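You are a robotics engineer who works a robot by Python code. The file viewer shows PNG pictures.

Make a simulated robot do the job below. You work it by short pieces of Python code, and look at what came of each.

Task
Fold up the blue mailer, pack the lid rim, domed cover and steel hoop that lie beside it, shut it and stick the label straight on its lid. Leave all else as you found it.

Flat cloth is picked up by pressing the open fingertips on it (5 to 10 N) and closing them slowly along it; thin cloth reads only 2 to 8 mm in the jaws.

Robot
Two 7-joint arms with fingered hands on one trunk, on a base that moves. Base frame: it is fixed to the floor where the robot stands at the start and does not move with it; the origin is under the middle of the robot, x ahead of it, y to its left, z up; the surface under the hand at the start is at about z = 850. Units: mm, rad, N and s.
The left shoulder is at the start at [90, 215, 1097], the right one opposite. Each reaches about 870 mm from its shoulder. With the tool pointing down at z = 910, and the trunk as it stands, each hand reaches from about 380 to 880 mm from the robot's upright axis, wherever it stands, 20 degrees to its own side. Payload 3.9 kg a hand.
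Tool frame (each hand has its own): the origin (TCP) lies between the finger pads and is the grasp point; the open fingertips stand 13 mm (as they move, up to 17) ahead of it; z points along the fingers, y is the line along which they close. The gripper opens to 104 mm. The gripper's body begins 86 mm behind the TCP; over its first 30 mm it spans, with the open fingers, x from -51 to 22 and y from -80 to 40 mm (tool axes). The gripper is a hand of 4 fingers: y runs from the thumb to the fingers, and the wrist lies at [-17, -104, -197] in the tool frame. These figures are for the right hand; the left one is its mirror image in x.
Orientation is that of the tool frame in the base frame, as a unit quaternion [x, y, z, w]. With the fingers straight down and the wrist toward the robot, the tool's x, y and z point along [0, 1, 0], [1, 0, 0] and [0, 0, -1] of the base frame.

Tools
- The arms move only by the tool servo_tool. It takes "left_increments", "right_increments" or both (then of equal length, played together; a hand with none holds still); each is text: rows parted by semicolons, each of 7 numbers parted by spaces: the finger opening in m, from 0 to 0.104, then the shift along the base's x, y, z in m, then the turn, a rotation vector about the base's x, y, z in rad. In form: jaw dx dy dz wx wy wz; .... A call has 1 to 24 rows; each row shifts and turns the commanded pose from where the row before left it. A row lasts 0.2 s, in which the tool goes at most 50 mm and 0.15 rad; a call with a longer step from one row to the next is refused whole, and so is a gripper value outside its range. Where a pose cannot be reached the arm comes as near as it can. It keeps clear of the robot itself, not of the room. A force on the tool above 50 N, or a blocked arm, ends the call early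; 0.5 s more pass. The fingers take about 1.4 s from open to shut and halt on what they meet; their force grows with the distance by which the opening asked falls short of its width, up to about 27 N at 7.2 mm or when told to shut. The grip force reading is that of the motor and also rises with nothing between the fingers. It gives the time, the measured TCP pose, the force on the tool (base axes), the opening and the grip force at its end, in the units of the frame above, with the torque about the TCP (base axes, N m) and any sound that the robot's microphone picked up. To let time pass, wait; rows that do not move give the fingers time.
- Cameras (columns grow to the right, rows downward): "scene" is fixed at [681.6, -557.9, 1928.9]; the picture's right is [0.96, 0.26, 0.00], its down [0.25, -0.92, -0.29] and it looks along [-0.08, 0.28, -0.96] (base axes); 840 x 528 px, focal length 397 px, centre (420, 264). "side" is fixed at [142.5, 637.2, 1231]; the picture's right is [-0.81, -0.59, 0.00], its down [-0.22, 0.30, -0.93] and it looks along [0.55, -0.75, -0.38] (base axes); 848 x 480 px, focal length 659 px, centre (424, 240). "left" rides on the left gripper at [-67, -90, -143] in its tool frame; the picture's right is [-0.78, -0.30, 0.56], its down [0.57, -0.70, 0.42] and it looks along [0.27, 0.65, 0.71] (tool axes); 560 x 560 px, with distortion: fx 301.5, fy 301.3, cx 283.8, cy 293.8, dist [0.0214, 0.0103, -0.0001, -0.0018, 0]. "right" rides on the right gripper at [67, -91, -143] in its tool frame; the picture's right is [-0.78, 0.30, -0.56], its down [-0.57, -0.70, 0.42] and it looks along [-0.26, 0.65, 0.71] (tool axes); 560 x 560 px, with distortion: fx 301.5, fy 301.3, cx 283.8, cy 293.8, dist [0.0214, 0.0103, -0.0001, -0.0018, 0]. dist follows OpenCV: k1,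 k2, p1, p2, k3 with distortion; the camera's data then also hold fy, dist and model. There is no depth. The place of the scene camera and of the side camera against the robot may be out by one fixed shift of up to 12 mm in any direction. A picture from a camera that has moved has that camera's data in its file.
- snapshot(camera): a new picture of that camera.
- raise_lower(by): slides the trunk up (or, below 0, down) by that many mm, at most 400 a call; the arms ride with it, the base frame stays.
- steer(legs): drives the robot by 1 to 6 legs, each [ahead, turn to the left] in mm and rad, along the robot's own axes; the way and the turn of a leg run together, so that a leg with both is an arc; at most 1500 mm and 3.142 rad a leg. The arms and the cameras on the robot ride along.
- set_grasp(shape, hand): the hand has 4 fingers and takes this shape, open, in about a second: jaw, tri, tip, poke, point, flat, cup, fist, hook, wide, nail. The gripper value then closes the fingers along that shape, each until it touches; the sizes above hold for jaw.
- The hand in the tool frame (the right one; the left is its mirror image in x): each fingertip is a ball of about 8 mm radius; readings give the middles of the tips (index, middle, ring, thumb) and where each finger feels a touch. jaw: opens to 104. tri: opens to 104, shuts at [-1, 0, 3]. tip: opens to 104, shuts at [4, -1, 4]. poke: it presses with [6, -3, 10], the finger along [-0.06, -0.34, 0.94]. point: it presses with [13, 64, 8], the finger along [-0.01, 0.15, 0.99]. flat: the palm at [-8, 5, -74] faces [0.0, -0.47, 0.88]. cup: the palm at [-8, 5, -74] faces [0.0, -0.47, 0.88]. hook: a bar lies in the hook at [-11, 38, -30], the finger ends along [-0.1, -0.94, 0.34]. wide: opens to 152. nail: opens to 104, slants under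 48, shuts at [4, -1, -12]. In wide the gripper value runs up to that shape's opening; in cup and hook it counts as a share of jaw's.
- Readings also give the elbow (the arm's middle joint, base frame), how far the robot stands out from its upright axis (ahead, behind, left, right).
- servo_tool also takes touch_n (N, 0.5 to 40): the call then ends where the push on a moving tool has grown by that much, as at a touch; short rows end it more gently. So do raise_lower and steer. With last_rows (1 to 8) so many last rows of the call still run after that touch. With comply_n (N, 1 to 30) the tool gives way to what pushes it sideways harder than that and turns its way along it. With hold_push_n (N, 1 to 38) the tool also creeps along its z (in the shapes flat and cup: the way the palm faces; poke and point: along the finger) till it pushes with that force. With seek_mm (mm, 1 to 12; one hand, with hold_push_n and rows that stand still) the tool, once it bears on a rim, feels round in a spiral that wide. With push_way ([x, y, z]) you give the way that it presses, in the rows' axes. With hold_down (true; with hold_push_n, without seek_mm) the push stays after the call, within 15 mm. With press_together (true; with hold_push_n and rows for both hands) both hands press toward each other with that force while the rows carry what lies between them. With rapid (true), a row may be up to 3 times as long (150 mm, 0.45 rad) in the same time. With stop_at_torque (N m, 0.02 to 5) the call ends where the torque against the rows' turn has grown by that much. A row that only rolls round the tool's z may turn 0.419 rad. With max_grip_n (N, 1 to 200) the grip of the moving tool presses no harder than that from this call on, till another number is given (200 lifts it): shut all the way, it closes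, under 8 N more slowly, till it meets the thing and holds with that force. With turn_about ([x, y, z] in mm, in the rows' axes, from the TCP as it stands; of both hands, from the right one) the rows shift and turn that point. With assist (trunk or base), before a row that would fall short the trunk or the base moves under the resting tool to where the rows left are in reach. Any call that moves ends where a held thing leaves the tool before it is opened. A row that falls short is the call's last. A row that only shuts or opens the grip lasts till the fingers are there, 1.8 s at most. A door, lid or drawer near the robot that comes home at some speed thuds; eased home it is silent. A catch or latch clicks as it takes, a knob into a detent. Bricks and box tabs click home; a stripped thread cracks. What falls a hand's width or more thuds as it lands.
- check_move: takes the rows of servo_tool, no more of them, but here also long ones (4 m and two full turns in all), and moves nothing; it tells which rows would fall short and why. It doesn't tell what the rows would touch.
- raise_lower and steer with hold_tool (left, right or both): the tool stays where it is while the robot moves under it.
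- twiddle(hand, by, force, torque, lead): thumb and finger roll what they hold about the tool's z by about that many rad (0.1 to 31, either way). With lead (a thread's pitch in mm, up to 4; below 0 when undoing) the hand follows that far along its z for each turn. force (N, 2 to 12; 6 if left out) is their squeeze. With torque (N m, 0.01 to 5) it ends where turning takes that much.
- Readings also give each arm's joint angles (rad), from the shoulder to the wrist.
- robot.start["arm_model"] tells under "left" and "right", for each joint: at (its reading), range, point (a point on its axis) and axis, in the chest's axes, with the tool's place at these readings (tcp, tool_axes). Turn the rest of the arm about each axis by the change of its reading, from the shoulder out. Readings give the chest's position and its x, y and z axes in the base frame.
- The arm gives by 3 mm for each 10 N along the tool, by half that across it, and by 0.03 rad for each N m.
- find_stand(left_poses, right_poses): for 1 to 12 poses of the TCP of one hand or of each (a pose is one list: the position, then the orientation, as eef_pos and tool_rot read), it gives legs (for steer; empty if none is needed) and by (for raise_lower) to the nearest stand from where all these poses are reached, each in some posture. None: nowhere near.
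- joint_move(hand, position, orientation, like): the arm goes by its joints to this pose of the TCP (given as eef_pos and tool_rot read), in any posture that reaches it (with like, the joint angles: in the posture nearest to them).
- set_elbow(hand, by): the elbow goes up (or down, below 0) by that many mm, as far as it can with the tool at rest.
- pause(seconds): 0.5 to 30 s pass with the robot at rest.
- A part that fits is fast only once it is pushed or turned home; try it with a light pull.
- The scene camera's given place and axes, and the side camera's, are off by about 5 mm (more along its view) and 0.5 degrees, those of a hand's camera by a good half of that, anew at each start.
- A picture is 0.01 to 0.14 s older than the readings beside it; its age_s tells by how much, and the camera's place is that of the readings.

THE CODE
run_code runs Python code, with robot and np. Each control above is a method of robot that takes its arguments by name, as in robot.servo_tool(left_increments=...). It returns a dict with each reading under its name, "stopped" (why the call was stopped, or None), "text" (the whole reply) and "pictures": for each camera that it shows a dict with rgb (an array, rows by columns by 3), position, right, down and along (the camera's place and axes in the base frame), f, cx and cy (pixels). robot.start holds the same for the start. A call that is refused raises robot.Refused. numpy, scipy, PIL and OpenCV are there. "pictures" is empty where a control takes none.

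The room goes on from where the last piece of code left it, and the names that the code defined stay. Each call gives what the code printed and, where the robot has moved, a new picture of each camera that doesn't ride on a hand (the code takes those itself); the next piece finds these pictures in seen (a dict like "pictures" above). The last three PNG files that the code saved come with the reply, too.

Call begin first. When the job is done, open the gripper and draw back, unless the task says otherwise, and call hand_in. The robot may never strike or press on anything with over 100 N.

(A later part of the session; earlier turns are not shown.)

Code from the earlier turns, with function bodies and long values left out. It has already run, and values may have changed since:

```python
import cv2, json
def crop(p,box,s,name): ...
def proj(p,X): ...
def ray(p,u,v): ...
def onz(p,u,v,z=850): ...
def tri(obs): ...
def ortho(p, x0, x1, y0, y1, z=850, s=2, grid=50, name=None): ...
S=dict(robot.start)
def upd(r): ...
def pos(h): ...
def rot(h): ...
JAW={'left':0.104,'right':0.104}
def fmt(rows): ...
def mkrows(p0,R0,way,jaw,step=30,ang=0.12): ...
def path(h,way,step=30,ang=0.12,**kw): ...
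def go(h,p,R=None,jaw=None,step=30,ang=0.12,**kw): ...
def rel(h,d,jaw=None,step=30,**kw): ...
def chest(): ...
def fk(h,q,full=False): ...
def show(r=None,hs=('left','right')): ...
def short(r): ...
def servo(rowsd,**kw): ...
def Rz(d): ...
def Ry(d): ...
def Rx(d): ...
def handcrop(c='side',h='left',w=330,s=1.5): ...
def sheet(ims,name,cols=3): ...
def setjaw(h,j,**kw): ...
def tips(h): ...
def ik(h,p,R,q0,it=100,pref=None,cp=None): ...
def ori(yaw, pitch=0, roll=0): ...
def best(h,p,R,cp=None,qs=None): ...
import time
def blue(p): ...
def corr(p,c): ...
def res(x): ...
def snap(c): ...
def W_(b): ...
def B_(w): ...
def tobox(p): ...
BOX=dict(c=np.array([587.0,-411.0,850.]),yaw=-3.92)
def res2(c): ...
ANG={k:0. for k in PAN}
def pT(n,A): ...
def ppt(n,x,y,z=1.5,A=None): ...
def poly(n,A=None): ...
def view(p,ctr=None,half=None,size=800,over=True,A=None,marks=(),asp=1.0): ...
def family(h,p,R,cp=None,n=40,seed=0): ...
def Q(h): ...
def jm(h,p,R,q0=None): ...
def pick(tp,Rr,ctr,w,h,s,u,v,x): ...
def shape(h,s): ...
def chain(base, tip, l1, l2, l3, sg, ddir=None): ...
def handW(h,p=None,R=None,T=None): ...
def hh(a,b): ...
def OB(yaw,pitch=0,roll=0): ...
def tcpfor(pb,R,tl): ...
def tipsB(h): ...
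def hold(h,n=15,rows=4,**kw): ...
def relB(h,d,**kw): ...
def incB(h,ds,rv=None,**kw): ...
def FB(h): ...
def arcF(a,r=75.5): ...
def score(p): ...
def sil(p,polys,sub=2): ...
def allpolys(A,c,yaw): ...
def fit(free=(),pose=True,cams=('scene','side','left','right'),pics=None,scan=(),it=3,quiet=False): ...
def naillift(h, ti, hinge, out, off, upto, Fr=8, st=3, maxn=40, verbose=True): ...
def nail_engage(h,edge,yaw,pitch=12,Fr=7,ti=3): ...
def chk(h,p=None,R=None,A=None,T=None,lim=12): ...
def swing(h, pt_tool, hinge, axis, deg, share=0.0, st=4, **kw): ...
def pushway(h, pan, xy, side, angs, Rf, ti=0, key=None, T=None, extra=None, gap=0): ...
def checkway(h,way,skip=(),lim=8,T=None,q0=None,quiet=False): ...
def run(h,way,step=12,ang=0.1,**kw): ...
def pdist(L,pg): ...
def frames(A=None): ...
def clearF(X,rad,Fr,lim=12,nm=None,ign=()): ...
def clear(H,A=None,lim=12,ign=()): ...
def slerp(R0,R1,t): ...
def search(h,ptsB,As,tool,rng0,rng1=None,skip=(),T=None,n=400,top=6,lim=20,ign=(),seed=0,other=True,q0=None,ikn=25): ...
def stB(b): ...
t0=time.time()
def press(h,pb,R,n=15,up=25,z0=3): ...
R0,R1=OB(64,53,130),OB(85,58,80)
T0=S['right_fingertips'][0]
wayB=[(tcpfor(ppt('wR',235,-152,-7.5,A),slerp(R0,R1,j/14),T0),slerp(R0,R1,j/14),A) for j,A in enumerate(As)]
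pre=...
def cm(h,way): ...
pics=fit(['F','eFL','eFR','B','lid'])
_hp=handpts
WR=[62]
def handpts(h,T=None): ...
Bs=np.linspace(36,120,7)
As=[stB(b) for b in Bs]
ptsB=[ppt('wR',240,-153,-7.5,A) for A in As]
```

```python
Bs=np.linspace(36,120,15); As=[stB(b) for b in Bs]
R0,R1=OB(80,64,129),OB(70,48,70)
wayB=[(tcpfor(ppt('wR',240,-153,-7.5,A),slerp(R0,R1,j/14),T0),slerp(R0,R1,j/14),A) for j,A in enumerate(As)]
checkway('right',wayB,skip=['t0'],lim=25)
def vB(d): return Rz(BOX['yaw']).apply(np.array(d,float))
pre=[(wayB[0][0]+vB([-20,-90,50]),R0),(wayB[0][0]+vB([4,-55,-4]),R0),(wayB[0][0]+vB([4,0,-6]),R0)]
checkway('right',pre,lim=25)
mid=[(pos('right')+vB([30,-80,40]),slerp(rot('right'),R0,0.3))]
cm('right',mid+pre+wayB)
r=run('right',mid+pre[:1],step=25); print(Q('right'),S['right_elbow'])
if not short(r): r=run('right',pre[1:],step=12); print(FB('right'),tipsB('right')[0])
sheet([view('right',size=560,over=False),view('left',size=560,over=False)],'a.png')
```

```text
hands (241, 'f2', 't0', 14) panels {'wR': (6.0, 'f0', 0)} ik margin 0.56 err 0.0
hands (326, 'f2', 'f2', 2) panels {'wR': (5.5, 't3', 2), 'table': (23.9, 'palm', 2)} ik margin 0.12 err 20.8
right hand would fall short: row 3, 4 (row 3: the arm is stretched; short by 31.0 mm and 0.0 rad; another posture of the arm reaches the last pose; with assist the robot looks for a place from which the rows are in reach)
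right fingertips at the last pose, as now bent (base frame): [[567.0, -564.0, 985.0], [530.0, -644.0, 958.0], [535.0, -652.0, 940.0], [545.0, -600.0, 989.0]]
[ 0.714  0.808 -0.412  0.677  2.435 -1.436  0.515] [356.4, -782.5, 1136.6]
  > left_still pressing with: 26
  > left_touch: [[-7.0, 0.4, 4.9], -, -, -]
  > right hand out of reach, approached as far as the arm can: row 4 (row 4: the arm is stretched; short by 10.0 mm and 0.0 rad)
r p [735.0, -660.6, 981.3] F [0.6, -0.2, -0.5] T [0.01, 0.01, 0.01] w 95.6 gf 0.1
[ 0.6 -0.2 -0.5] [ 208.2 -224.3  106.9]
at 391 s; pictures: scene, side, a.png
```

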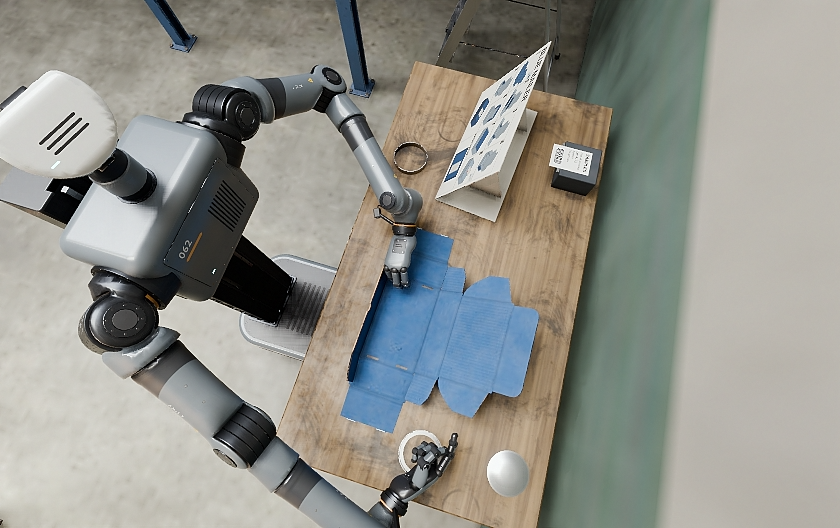

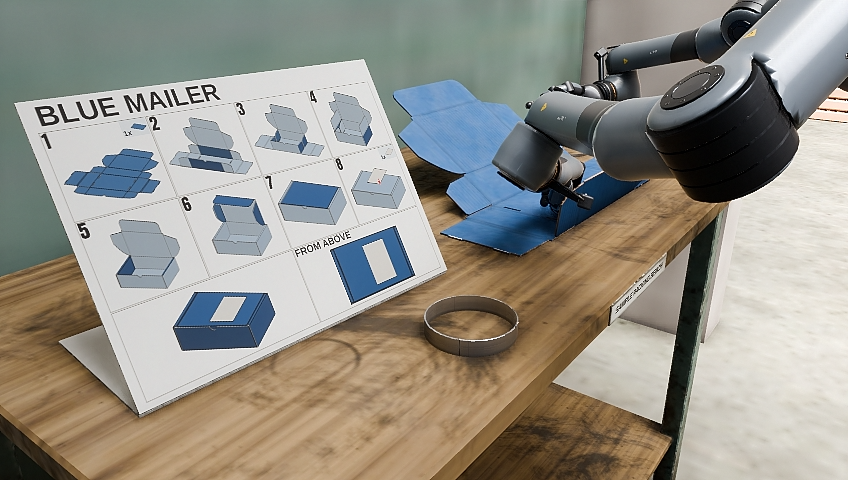

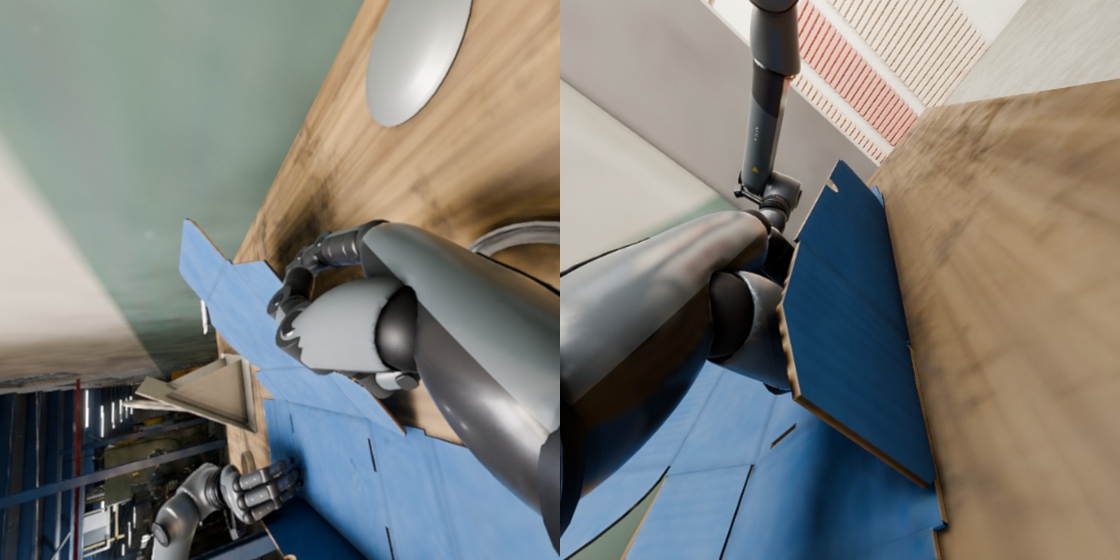

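```python
print(S['left_elbow'])
r=upd(robot.raise_lower(by=-85,hold_tool='both')); show(r); print(S['left_elbow'],S['right_elbow'],S['chest position'])
r=hold('left',26,push_way=[0,0,-1]); show(r,('left',))
cm('right',pre[1:]+wayB)
r=run('right',pre[1:],step=12); print(FB('right'),tipsB('right')[0],ppt('wR',240,-153,-7.5).round())
sheet([view('right',size=560,over=False),view('scene',(150,-150,50),200,size=560,over=False)],'a.png')
```

```text
[258.7, 72.2, 1103.0]
  > left_still pressing with: 26
  > left_touch: [[-6.5, -0.8, 6.1], -, -, [-22.9, -24.4, -83.3]]
l p [554.0, -305.1, 866.0] F [-1.0, 3.3, 26.7] T [-0.09, 0.27, -0.02] w 0.1 gf 27.2
r p [735.3, -660.3, 980.9] F [-0.7, 0.3, 0.5] T [0.02, -0.05, -0.01] w 95.6 gf 0.0
[260.4, 89.4, 1060.3] [336.2, -768.6, 1017.9] [88.9, -378.5, 1180.1]
  > left_mean force: [-0.47, 3.38, 26.12]
  > left_still pressing with: 26
  > left_touch: [[-7.4, 0.1, 5.1], -, -, -]
  > right_mean force: [0.1, 0.15, 0.14]
l p [554.0, -305.1, 866.0] F [-0.6, 3.8, 24.7] T [-0.14, 0.27, -0.06] w 0.1 gf 27.2
every row is in reach
right fingertips at the last pose, as now bent (base frame): [[568.0, -565.0, 986.0], [531.0, -644.0, 958.0], [535.0, -653.0, 941.0], [546.0, -601.0, 989.0]]
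[-0.1  0.6 -0.7] [ 221.3 -153.5   80.1] [ 216. -153.   86.]
at 396 s; pictures: scene, side, a.png
```

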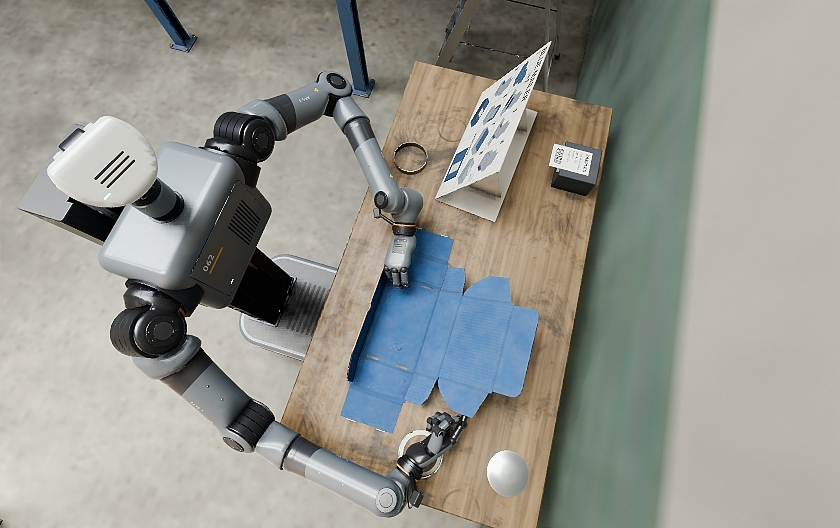

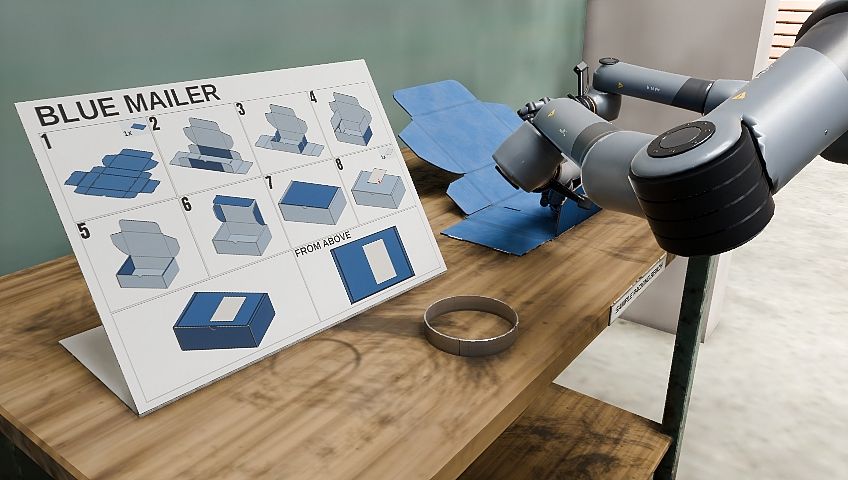

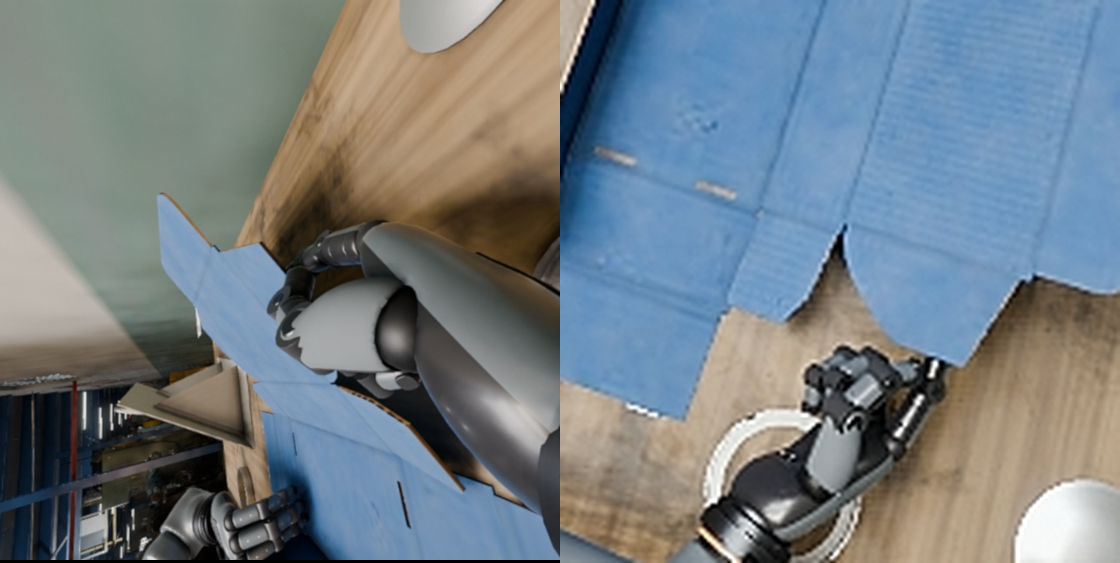

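```python
r=run('right',wayB[:5],step=8); print(FB('right'),tipsB('right')[0],r.get('right_touch'))
r=run('right',wayB[5:11],step=8); print(FB('right'),tipsB('right')[0],r.get('right_touch'),FB('left'))
ANG.update(wayB[10][2]); pics=fit(['B','lid','wR','tuck'],scan=['B']); print(wayB[10][2])
sheet([view(pics[3],size=560),view(pics[0],(0,0,80),300,size=560),view(pics[1],(50,0,120),300,size=560)],'a.png')
```

```text
[ 1.2 -0.8 -0.3] [ 146.1 -154.6  148.4] [[13.5, 56.8, 2.4], None, None, None]
[ 1.  -0.9 -0.7] [  44.5 -153.5  160.4] [[10.6, 56.9, 3.5], None, None, None] [-0.8  3.1 25.7]
box [ 590.3 -415.3] -3.29 {'B': 96, 'lid': 7, 'wR': 11, 'tuck': 4}
{'B': np.float64(96.0), 'lid': np.float64(12.0), 'wR': np.float64(8.0), 'eBR': 4}
at 403 s; pictures: scene, side, a.png
```

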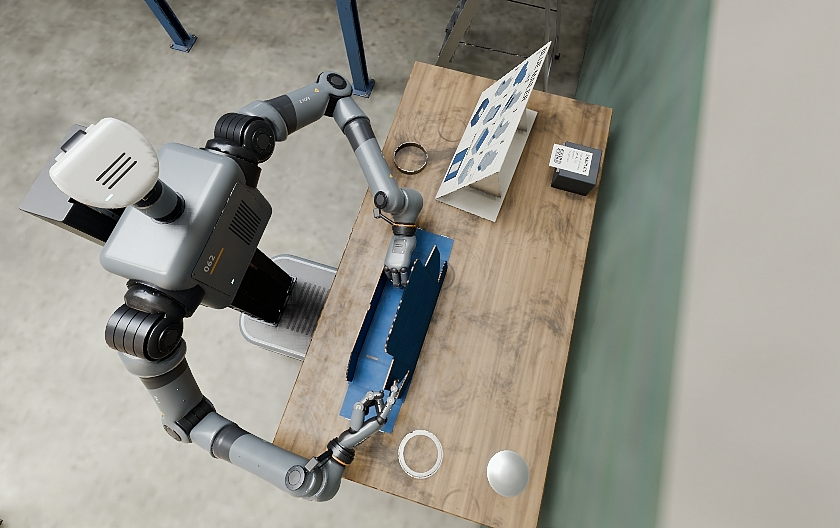

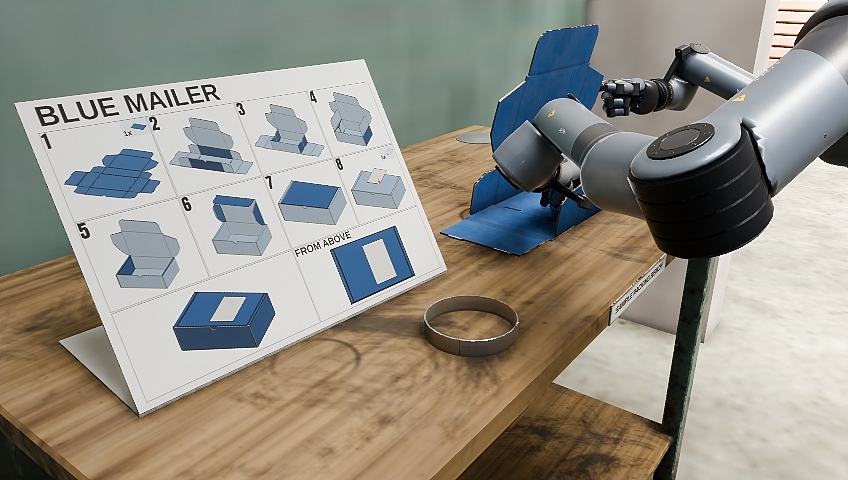

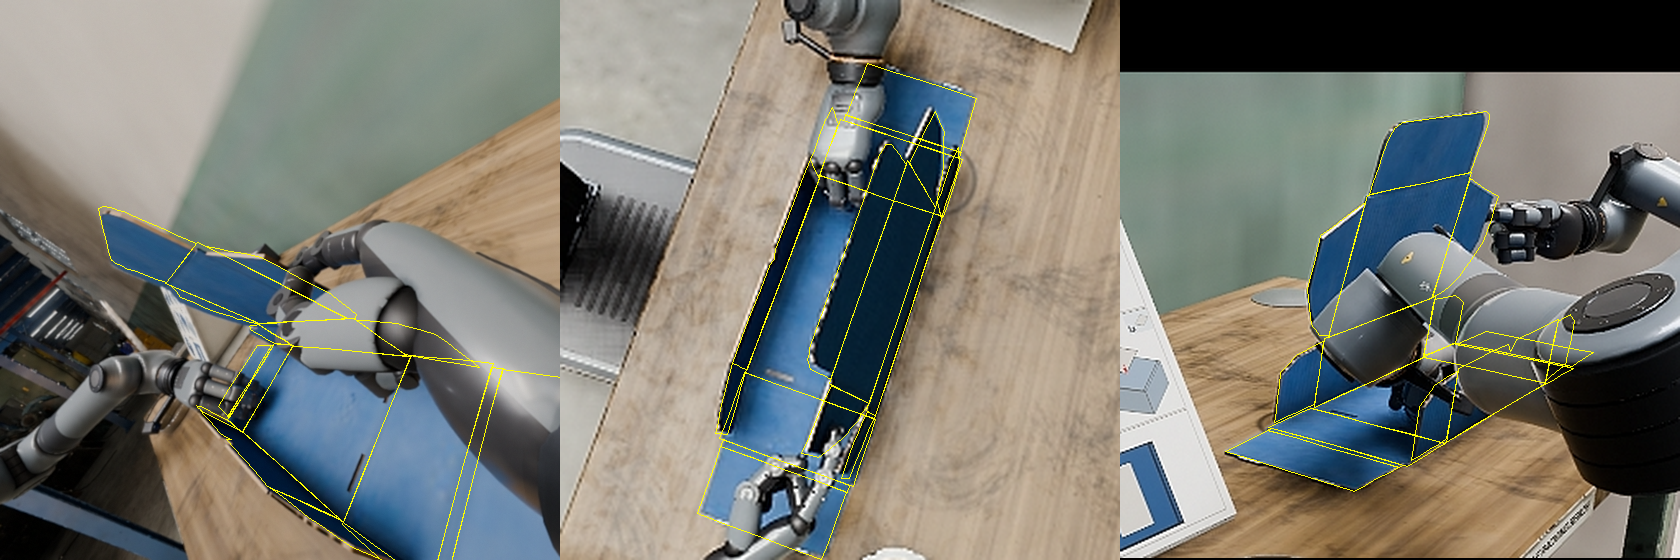

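```python
r=run('right',wayB[11:],step=8); print(FB('right'),tipsB('right')[0],r.get('right_touch'),FB('left'),r.get('left_touch'))
ANG['B']=120; pics=fit(['B','lid','wR'],it=2); im0=view(pics[1],(50,0,120),300,size=560)
r=run('right',wayB[13:5:-1],step=10)
ANG.update(B=86,lid=0,wR=0,tuck=0); pics=fit(['B','lid','wR','tuck','eBR'],scan=['B'])
sheet([im0,view(pics[0],(0,0,80),300,size=560),view(pics[1],(50,0,120),300,size=560)],'a.png')
```

```text
[0.9 0.6 1.8] [ -11.  -151.2  135.7] [[11.5, 59.0, 3.4], None, None, None] [ 0.1  2.7 26.6] [[-7.4, -0.1, 5.2], None, None, None]
box [ 591.3 -413.5] -2.92 {'B': 120, 'lid': 6, 'wR': 12}
box [ 592.2 -410.4] -2.92 {'B': 80, 'lid': 0, 'wR': 2, 'tuck': 0, 'eBR': 10}
at 410 s; pictures: scene, side, a.png
```

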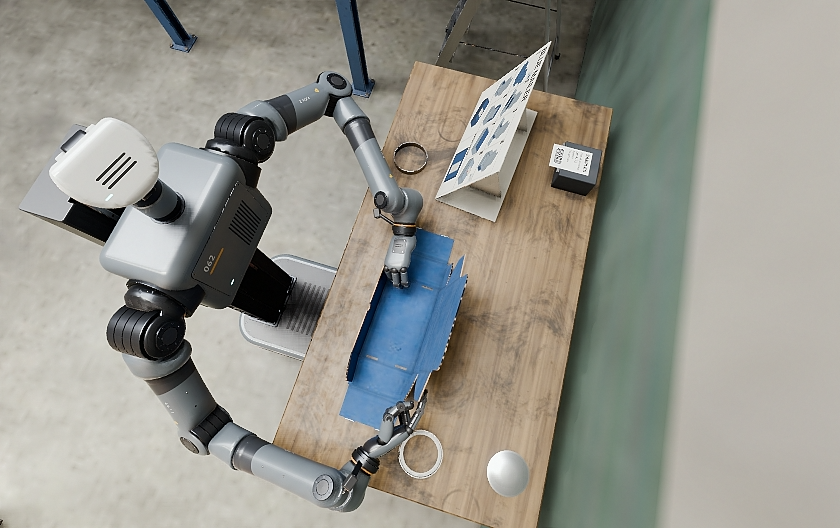

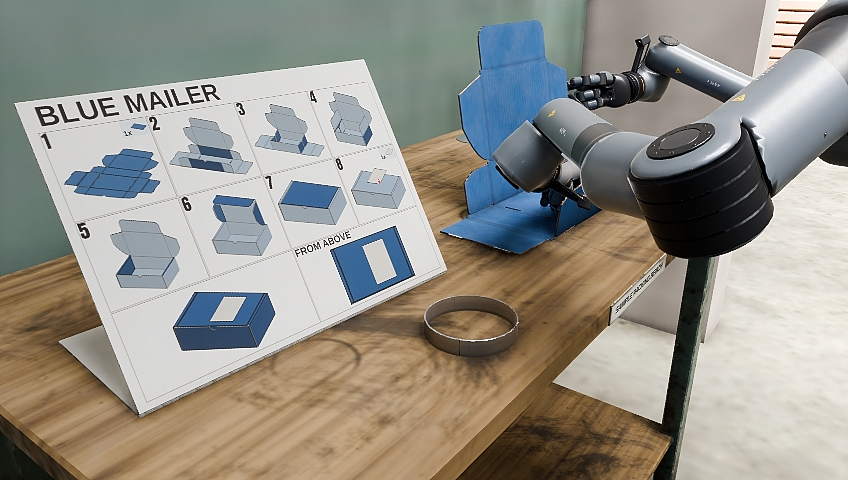

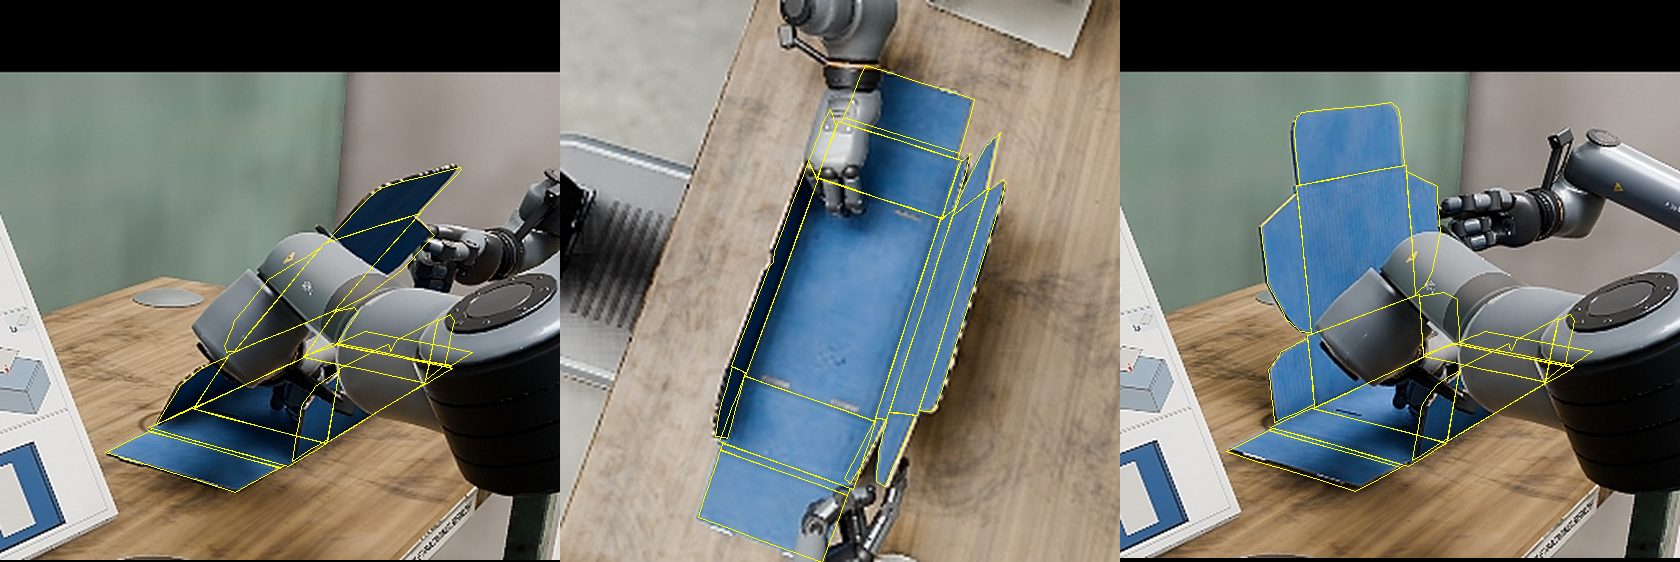

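```python
def stB2(b): return {'B':b,'lid':6,'wR':12,'eBR':4}
print([clear(handW('left'),stB2(b),10) for b in (126,130)])
Bs=np.linspace(80,131,11)
Ra=rot('right'); R1=OB(70,46,65)
wayB=[(tcpfor(ppt('wR',236,-153,-7.5,stB2(b)),slerp(Ra,R1,j/10),T0),slerp(Ra,R1,j/10),stB2(b)) for j,b in enumerate(Bs)]
checkway('right',wayB,skip=['t0'],lim=25)
p0=(pos('right'),Ra)
r=run('right',wayB,step=8); print(FB('right'),tipsB('right')[0],r.get('right_touch'),FB('left'),r.get('left_touch'))
ANG.update(stB2(130)); pics=fit(['B','lid','wR'],it=2)
r=run('right',wayB[::-1]+[p0],step=10)
ANG.update(B=87,lid=0,wR=2,tuck=0); pics=fit(['B','lid','wR','tuck','eBR','eBL'],scan=['B'])
sheet([view(pics[3],size=560),view(pics[0],(0,0,80),300,size=560),view(pics[1],(50,0,120),300,size=560)],'a.png')
```

```text
[{'floor': (-0.1, 't0'), 'F': (2.6, 'f0'), 'lid': (3.4, 'palm'), 'eFL': (3.5, 'th'), 'wL': (-0.5, 'palm'), 'table': (2.9, 't0')}, {'floor': (-0.1, 't0'), 'F': (2.6, 'f0'), 'lid': (-6.3, 'f2'), 'eFL': (3.5, 'th'), 'wL': (-11.3, 'palm'), 'table': (2.9, 't0')}]
hands (236, 'f2', 't0', 10) panels {'wR': (8.0, 't3', 7)} ik margin 0.56 err 0.0
[ 0.6 -1.4  2.1] [ -29.8 -155.4  117.2] [[11.2, 60.7, 3.0], None, None, None] [-1.2  2.3 24.3] [[-7.0, 0.2, 6.3], None, None, [-23.3, -25.2, -83.1]]
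box [ 591.2 -413.6] -2.92 {'B': 130, 'lid': 5, 'wR': 10}
box [ 590.3 -411.8] -3.42 {'B': 90, 'lid': 6, 'wR': 4, 'tuck': -1, 'eBR': 0, 'eBL': 5}
at 420 s; pictures: scene, side, a.png
```

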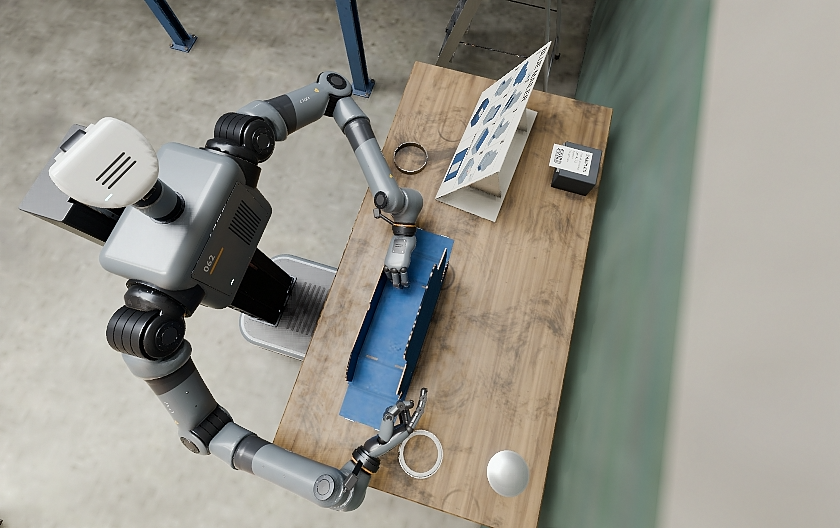

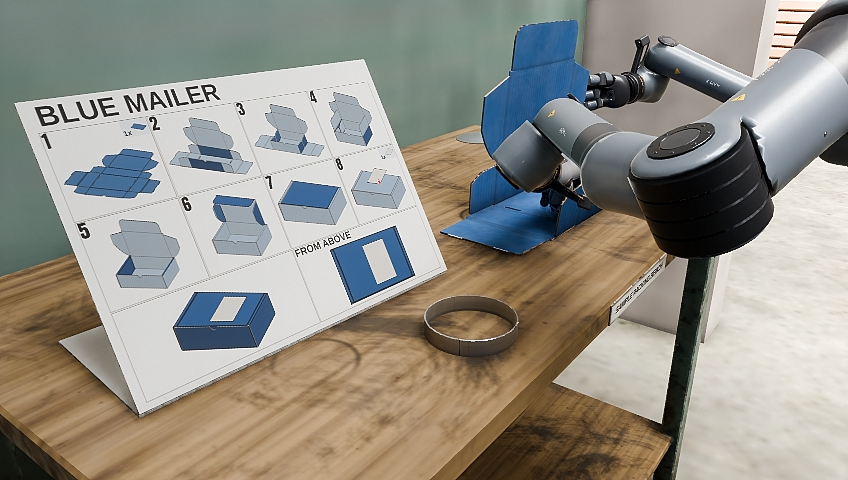

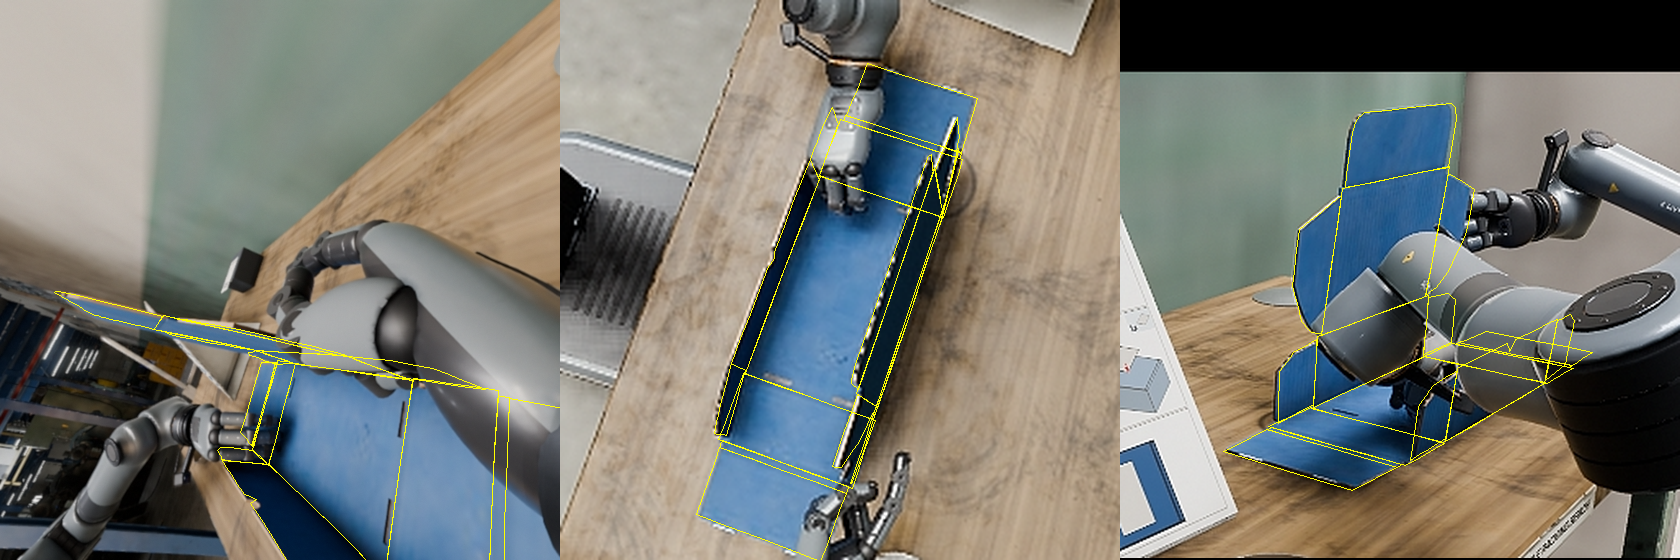

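```python
r=relB('right',(0,-70,10),step=20)
r=go('right',W_((20,-260,130)),OB(80,25,0),step=25); show(r,('right',))
r=rel('left',(8,0,25),step=10); r=relB('left',(15,60,50),step=15); r=go('left',W_((0,215,120)),OB(-75,20,0),step=20); show(r,('left',))
pics=fit(['F','B','lid','wR','wL','tuck','eBR','eBL','eFL','eFR'])
sheet([view(pics[3],size=800),view(pics[2],size=800)],'a.png')
```

```text
> left_still pressing with: 26
  > left_touch: [[-7.9, 1.1, 4.6], -, -, -]
r p [596.3, -674.8, 978.6] F [0.1, -0.6, 0.1] T [-0.02, -0.02, 0.0] w 96.1 gf 0.2
l p [602.1, -196.3, 971.1] F [0.1, 0.1, -0.2] T [-0.01, -0.04, -0.02] w 0.1 gf 27.7
box [ 591.1 -413.6] -2.74 {'F': 86, 'B': 90, 'lid': 6, 'wR': 4, 'wL': 35, 'tuck': -1, 'eBR': 11, 'eBL': 2, 'eFL': -3, 'eFR': 5}
at 429 s; pictures: scene, side, a.png
```

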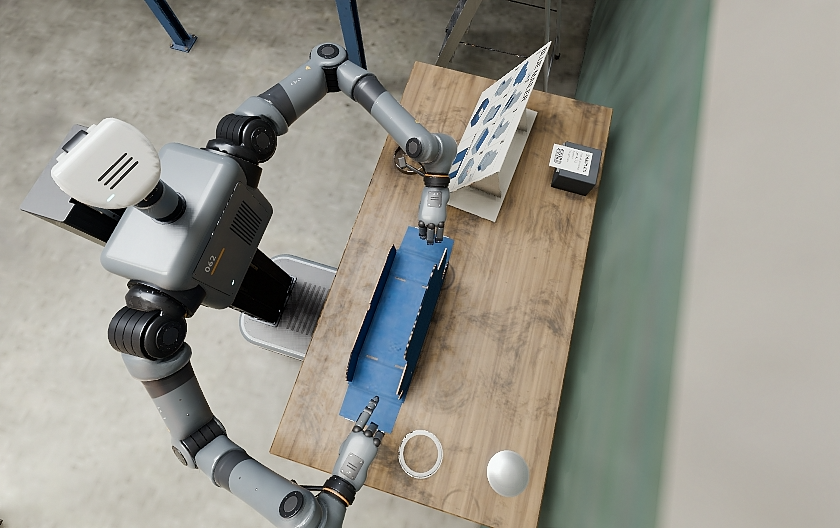

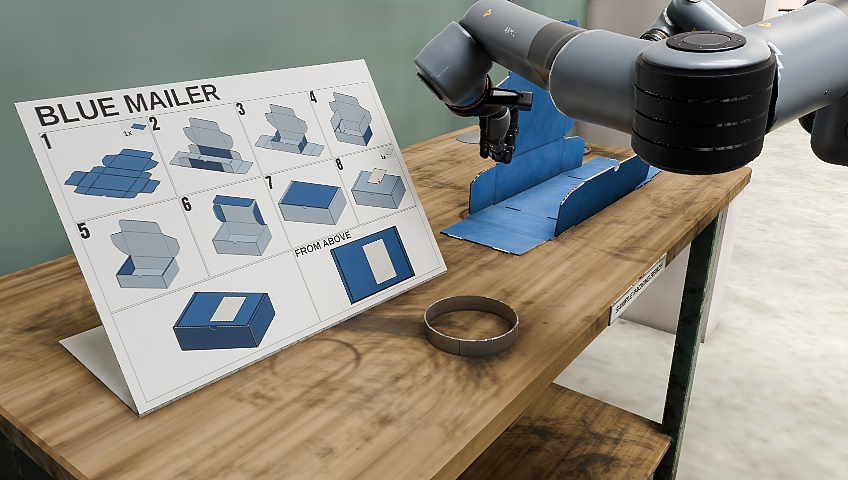

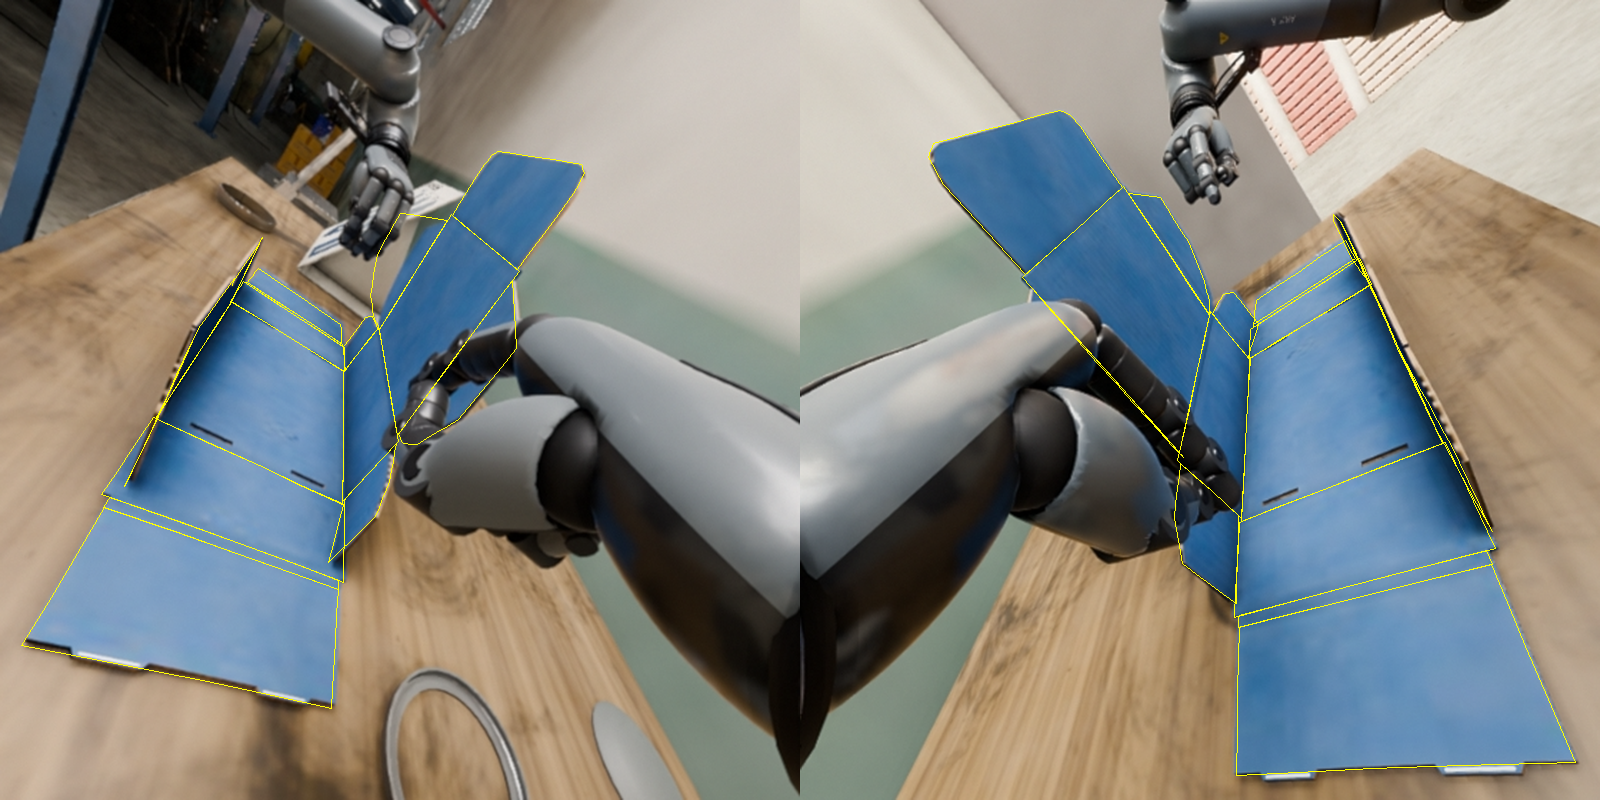

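```python
def armsph(h):
    c,A=chest(); _,_,pts,_=fk(h,Q(h),True); pts=pts@A.T+c; H=handW(h)
    X=[H[0],np.linspace(pts[1],pts[3],12),np.linspace(pts[3],pts[5],14)]; r=[H[1]+3,np.full(12,75.),np.linspace(72,55,14)]
    return np.vstack(X),np.concatenate(r)
_score=score
def score(p):
    s=_score(p); m=np.zeros(s.shape,np.uint8)
    for h in('left','right'):
        X,r=armsph(h); z=(X-p['position'])@p['along']; uv=proj(p,X)
        for (u,v),zz,rr in zip(uv,z,r):
            if zz>rr+5 and abs(u)<3000 and abs(v)<3000: cv2.circle(m,(int(u),int(v)),int(1.1*rr*p['f']/np.sqrt(zz*zz-rr*rr))+1,1,-1)
    a=p['rgb'].astype(float); light=(a.sum(-1)>200)
    s2=np.where((s<=0.02)&light,np.minimum(s,-0.7),s)
    return np.where(m>0,np.where(s>0.9,0.3,np.minimum(s,0)*0.5),s2).astype(np.float32)
ANG['wL']=0
pics=fit(['F','B','lid','wR','wL','tuck','eBR','eBL','eFL','eFR'])
o=search('left',[np.array([-12,45,13.])],[{}],[0,0,2],[(-100,-65),(0,15),(0,15)],skip=['t0','t1','t2','t3'],other=None,n=60,ign=('floor','SL','table'),top=3,lim=30)
es=np.linspace(3,117,7)
for pan,xy in(('eFR',(-114,-175)),('eBR',(110,-176))):
    As=[{pan:e} for e in es]; ptsB=[ppt(pan,*xy,-7.5,A) for A in As]; print(pan)
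    o=search('right',ptsB,As,S['right_fingertips'][0],[(30,110),(0,50),(-40,60)],[(40,110),(0,50),(-40,40)],skip=['t0'],other=None,n=400,ikn=25,top=4)
```

```text
box [ 591.1 -413.6] -2.74 {'F': 86, 'B': 90, 'lid': 6, 'wR': 4, 'wL': 35, 'tuck': -1, 'eBR': 11, 'eBL': 2, 'eFL': -3, 'eFR': 6}
  clr 30 ik 0.32 [-71.   1.  13.] [-71.   1.  13.]
  clr 30 ik 0.31 [-72.   7.  12.] [-72.   7.  12.]
  clr 30 ik 0.3 [-72.   6.  13.] [-72.   6.  13.]
  feasible 39 25
eFR
  clr 7.5 ik 0.3 [ 69.  36. -33.] [102.  37. -26.]
  clr 5.0 ik 0.42 [ 86.  39. -23.] [66. 21. 15.]
  clr 5.3 ik 0.32 [108.   7. -30.] [64. 30. 13.]
  clr 7.8 ik 0.18 [ 52.  40. -21.] [107.  34. -23.]
  feasible 189 12
eBR
  clr 5.1 ik 0.61 [32.  3. 28.] [72. 27. 32.]
  clr 3.9 ik 0.5 [78. 21. 16.] [69. 20. 16.]
  clr 6.3 ik 0.38 [78. 24. 29.] [ 97.  24. -29.]
  clr 3.2 ik 0.57 [53. 12. 18.] [58. 24. 27.]
  feasible 173 12
at 429 s; pictures: none, as the robot has not moved
```

```python
sheet([view(pics[i],(60,140,150),130,size=450,over=ov,A={'wL':0}) for ov in (False,True) for i in (0,1,3)],'a.png')
```

```text
at 429 s; pictures: a.png
```

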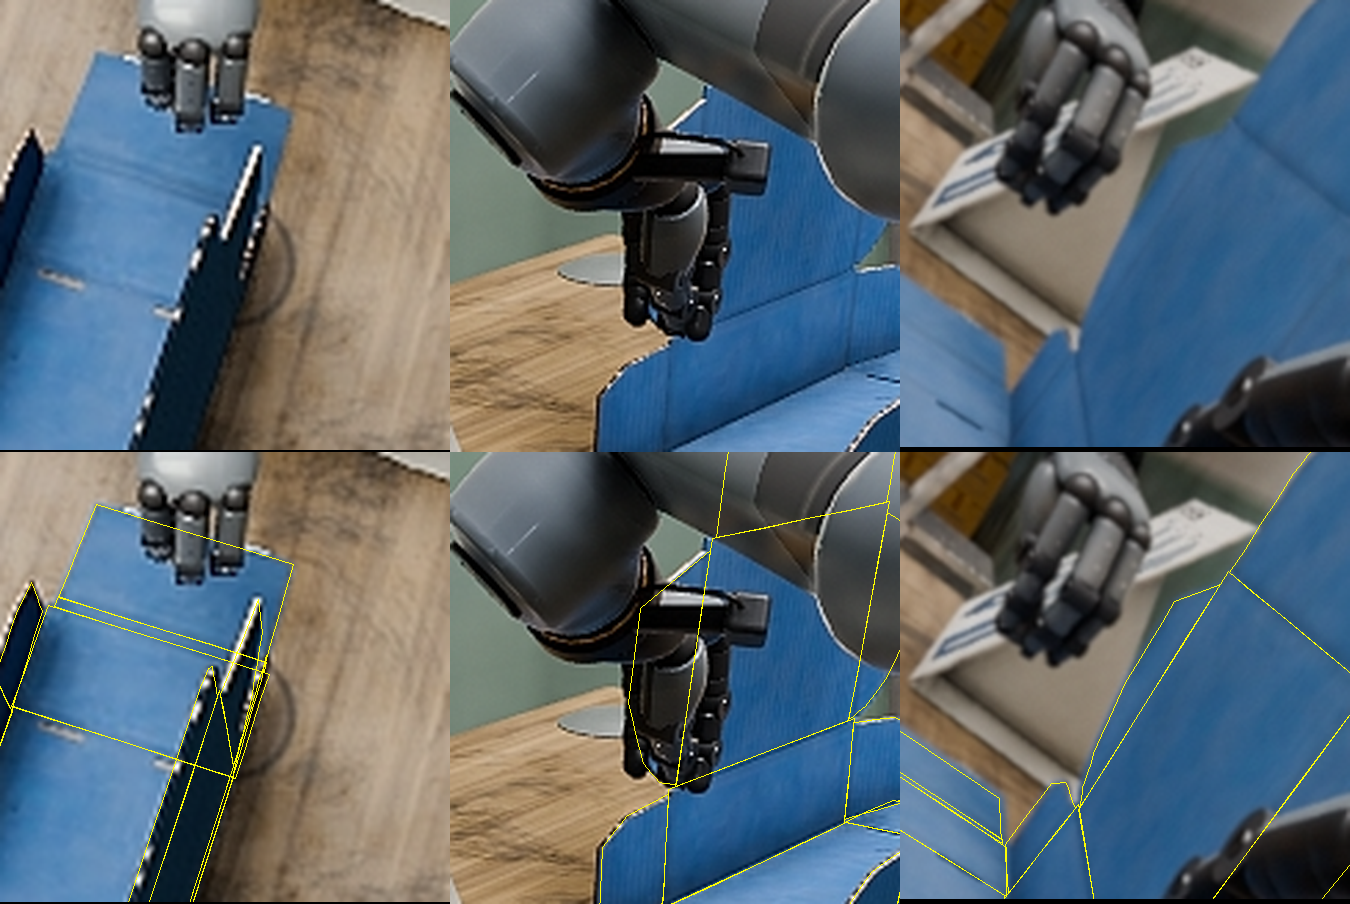

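```python
def clipf(p,q):
    M=np.array([p['right'],p['down'],p['along']]); L=(q-p['position'])@M.T
    for n in([0,0,1.],[1,0,1.25],[-1,0,1.25],[0,1,1.25],[0,-1,1.25]):
        d=L@np.array(n)-(10 if n[0]==n[1]==0 else 0)
        if (d>=0).all(): continue
        out=[]
        for i in range(len(L)):
            j=(i+1)%len(L)
            if d[i]>=0: out.append(L[i])
            if (d[i]>=0)!=(d[j]>=0): out.append(L[i]+(L[j]-L[i])*d[i]/(d[i]-d[j]))
        L=np.array(out)
        if len(L)<3: return None
    return L@M+p['position']
def sil(p,polys,sub=1):
    H,Wd=p['rgb'].shape[:2]; m=np.zeros((H,Wd),np.uint8)
    for q in polys:
        if p.get('dist') is not None: q=clipf(p,q)
        if q is None: continue
        cv2.fillPoly(m,[np.round(proj(p,q)*16).astype(np.int32)],255,cv2.LINE_AA,4)
    return m.astype(np.float32)/255
ANG['wL']=0
pics=fit(['F','B','lid','wR','wL','tuck','eBR','eBL','eFL','eFR'])
def mkway(h,pan,xy,side,angs,a0,a1,ti=0,extra=None,key=None):
    R0,R1=OB(*a0),OB(*a1); lo,hi=angs[0],angs[-1]
    return pushway(h,pan,xy,side,angs,lambda a:slerp(R0,R1,(a-lo)/(hi-lo)),ti=ti,extra=extra,key=key)
RH=OB(-76,5,10)
r=relB('left',(-12,-40,15),step=20); r=go('left',W_((-12,50,110)),RH,step=20); print(chk('left',lim=25))
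press('left',(-12,45),RH,24,up=20); print(chk('left',lim=25))
wayE=mkway('right','eFR',(-114,-175),-1,np.linspace(-10,118,14),(80,36,-25),(80,26,0))
checkway('right',wayE[1:],skip=['t0'],lim=15)
pre=[(wayE[0][0]+vB([0,-30,75]),wayE[0][1]),(wayE[0][0]+vB([0,-30,0]),wayE[0][1])]
checkway('right',pre,lim=15); cm('right',pre+wayE)
```

```text
box [ 591.1 -413.6] -2.74 {'F': 86, 'B': 90, 'lid': 6, 'wR': 4, 'wL': 35, 'tuck': -1, 'eBR': 11, 'eBL': 2, 'eFL': -3, 'eFR': 6}
((211, 't0', 'f0'), {})
  > left_mean force: [1.02, 0.44, 14.38]
  > left_still pressing with: 24
  > left_touch: [[-7.0, -0.6, 2.8], -, -, -]
  > right_mean force: [-0.06, -0.02, -0.26]
l p [580.6, -368.3, 864.1] F [2.0, -0.7, 21.7] T [0.0, 0.17, 0.05] w 0.1 gf 26.8
((208, 't0', 'f1'), {'floor': (0.7, 't0'), 'wL': (21.3, 'wrist'), 'table': (3.7, 't0')})
hands (106, 'f0', 't0', 12) panels {'eFR': (3.6, 'f0', 12)} ik margin 0.47 err 0.0
hands (210, 'f0', 't0', 0) panels {} ik margin 0.38 err 0.0
every row is in reach
right fingertips at the last pose, as now bent (base frame): [[563.0, -512.0, 894.0], [567.0, -603.0, 914.0], [584.0, -612.0, 917.0], [548.0, -551.0, 904.0]]
at 436 s; pictures: scene, side
```

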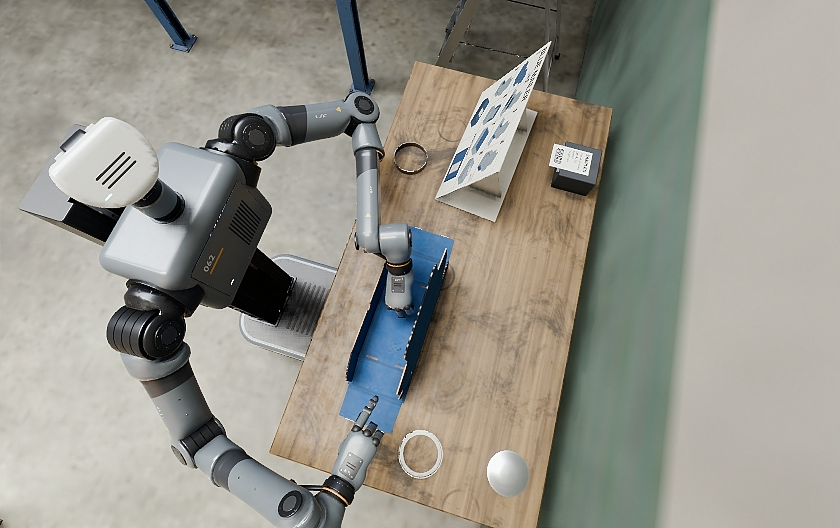

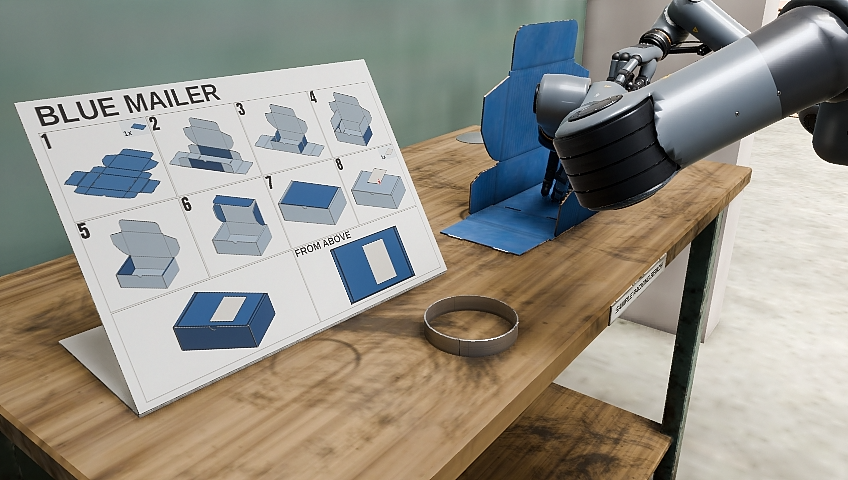

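```python
ANG['wL']=0
r=run('right',pre,step=25)
r=run('right',wayE,step=8); print(FB('right'),tipsB('right')[0],r.get('right_touch'))
ANG['eFR']=116
r=run('right',wayE[-2:-6:-1]+[(wayE[-5][0]+vB([20,-50,50]),wayE[-5][1])],step=10)
ANG['eFR']=92
r=go('right',W_((20,-240,120)),OB(85,10,0),step=25)
pics=[snap(c) for c in('scene','side','left','right')]
sheet([view(pics[3],size=600),view(pics[2],size=600),view(pics[0],(0,-100,30),130,size=600)],'a.png')
```

```text
[-0.2 -0.8  0.7] [-24.  -99.2  43.8] [[17.8, 68.2, 6.5], None, None, None]
at 449 s; pictures: scene, side, a.png
```

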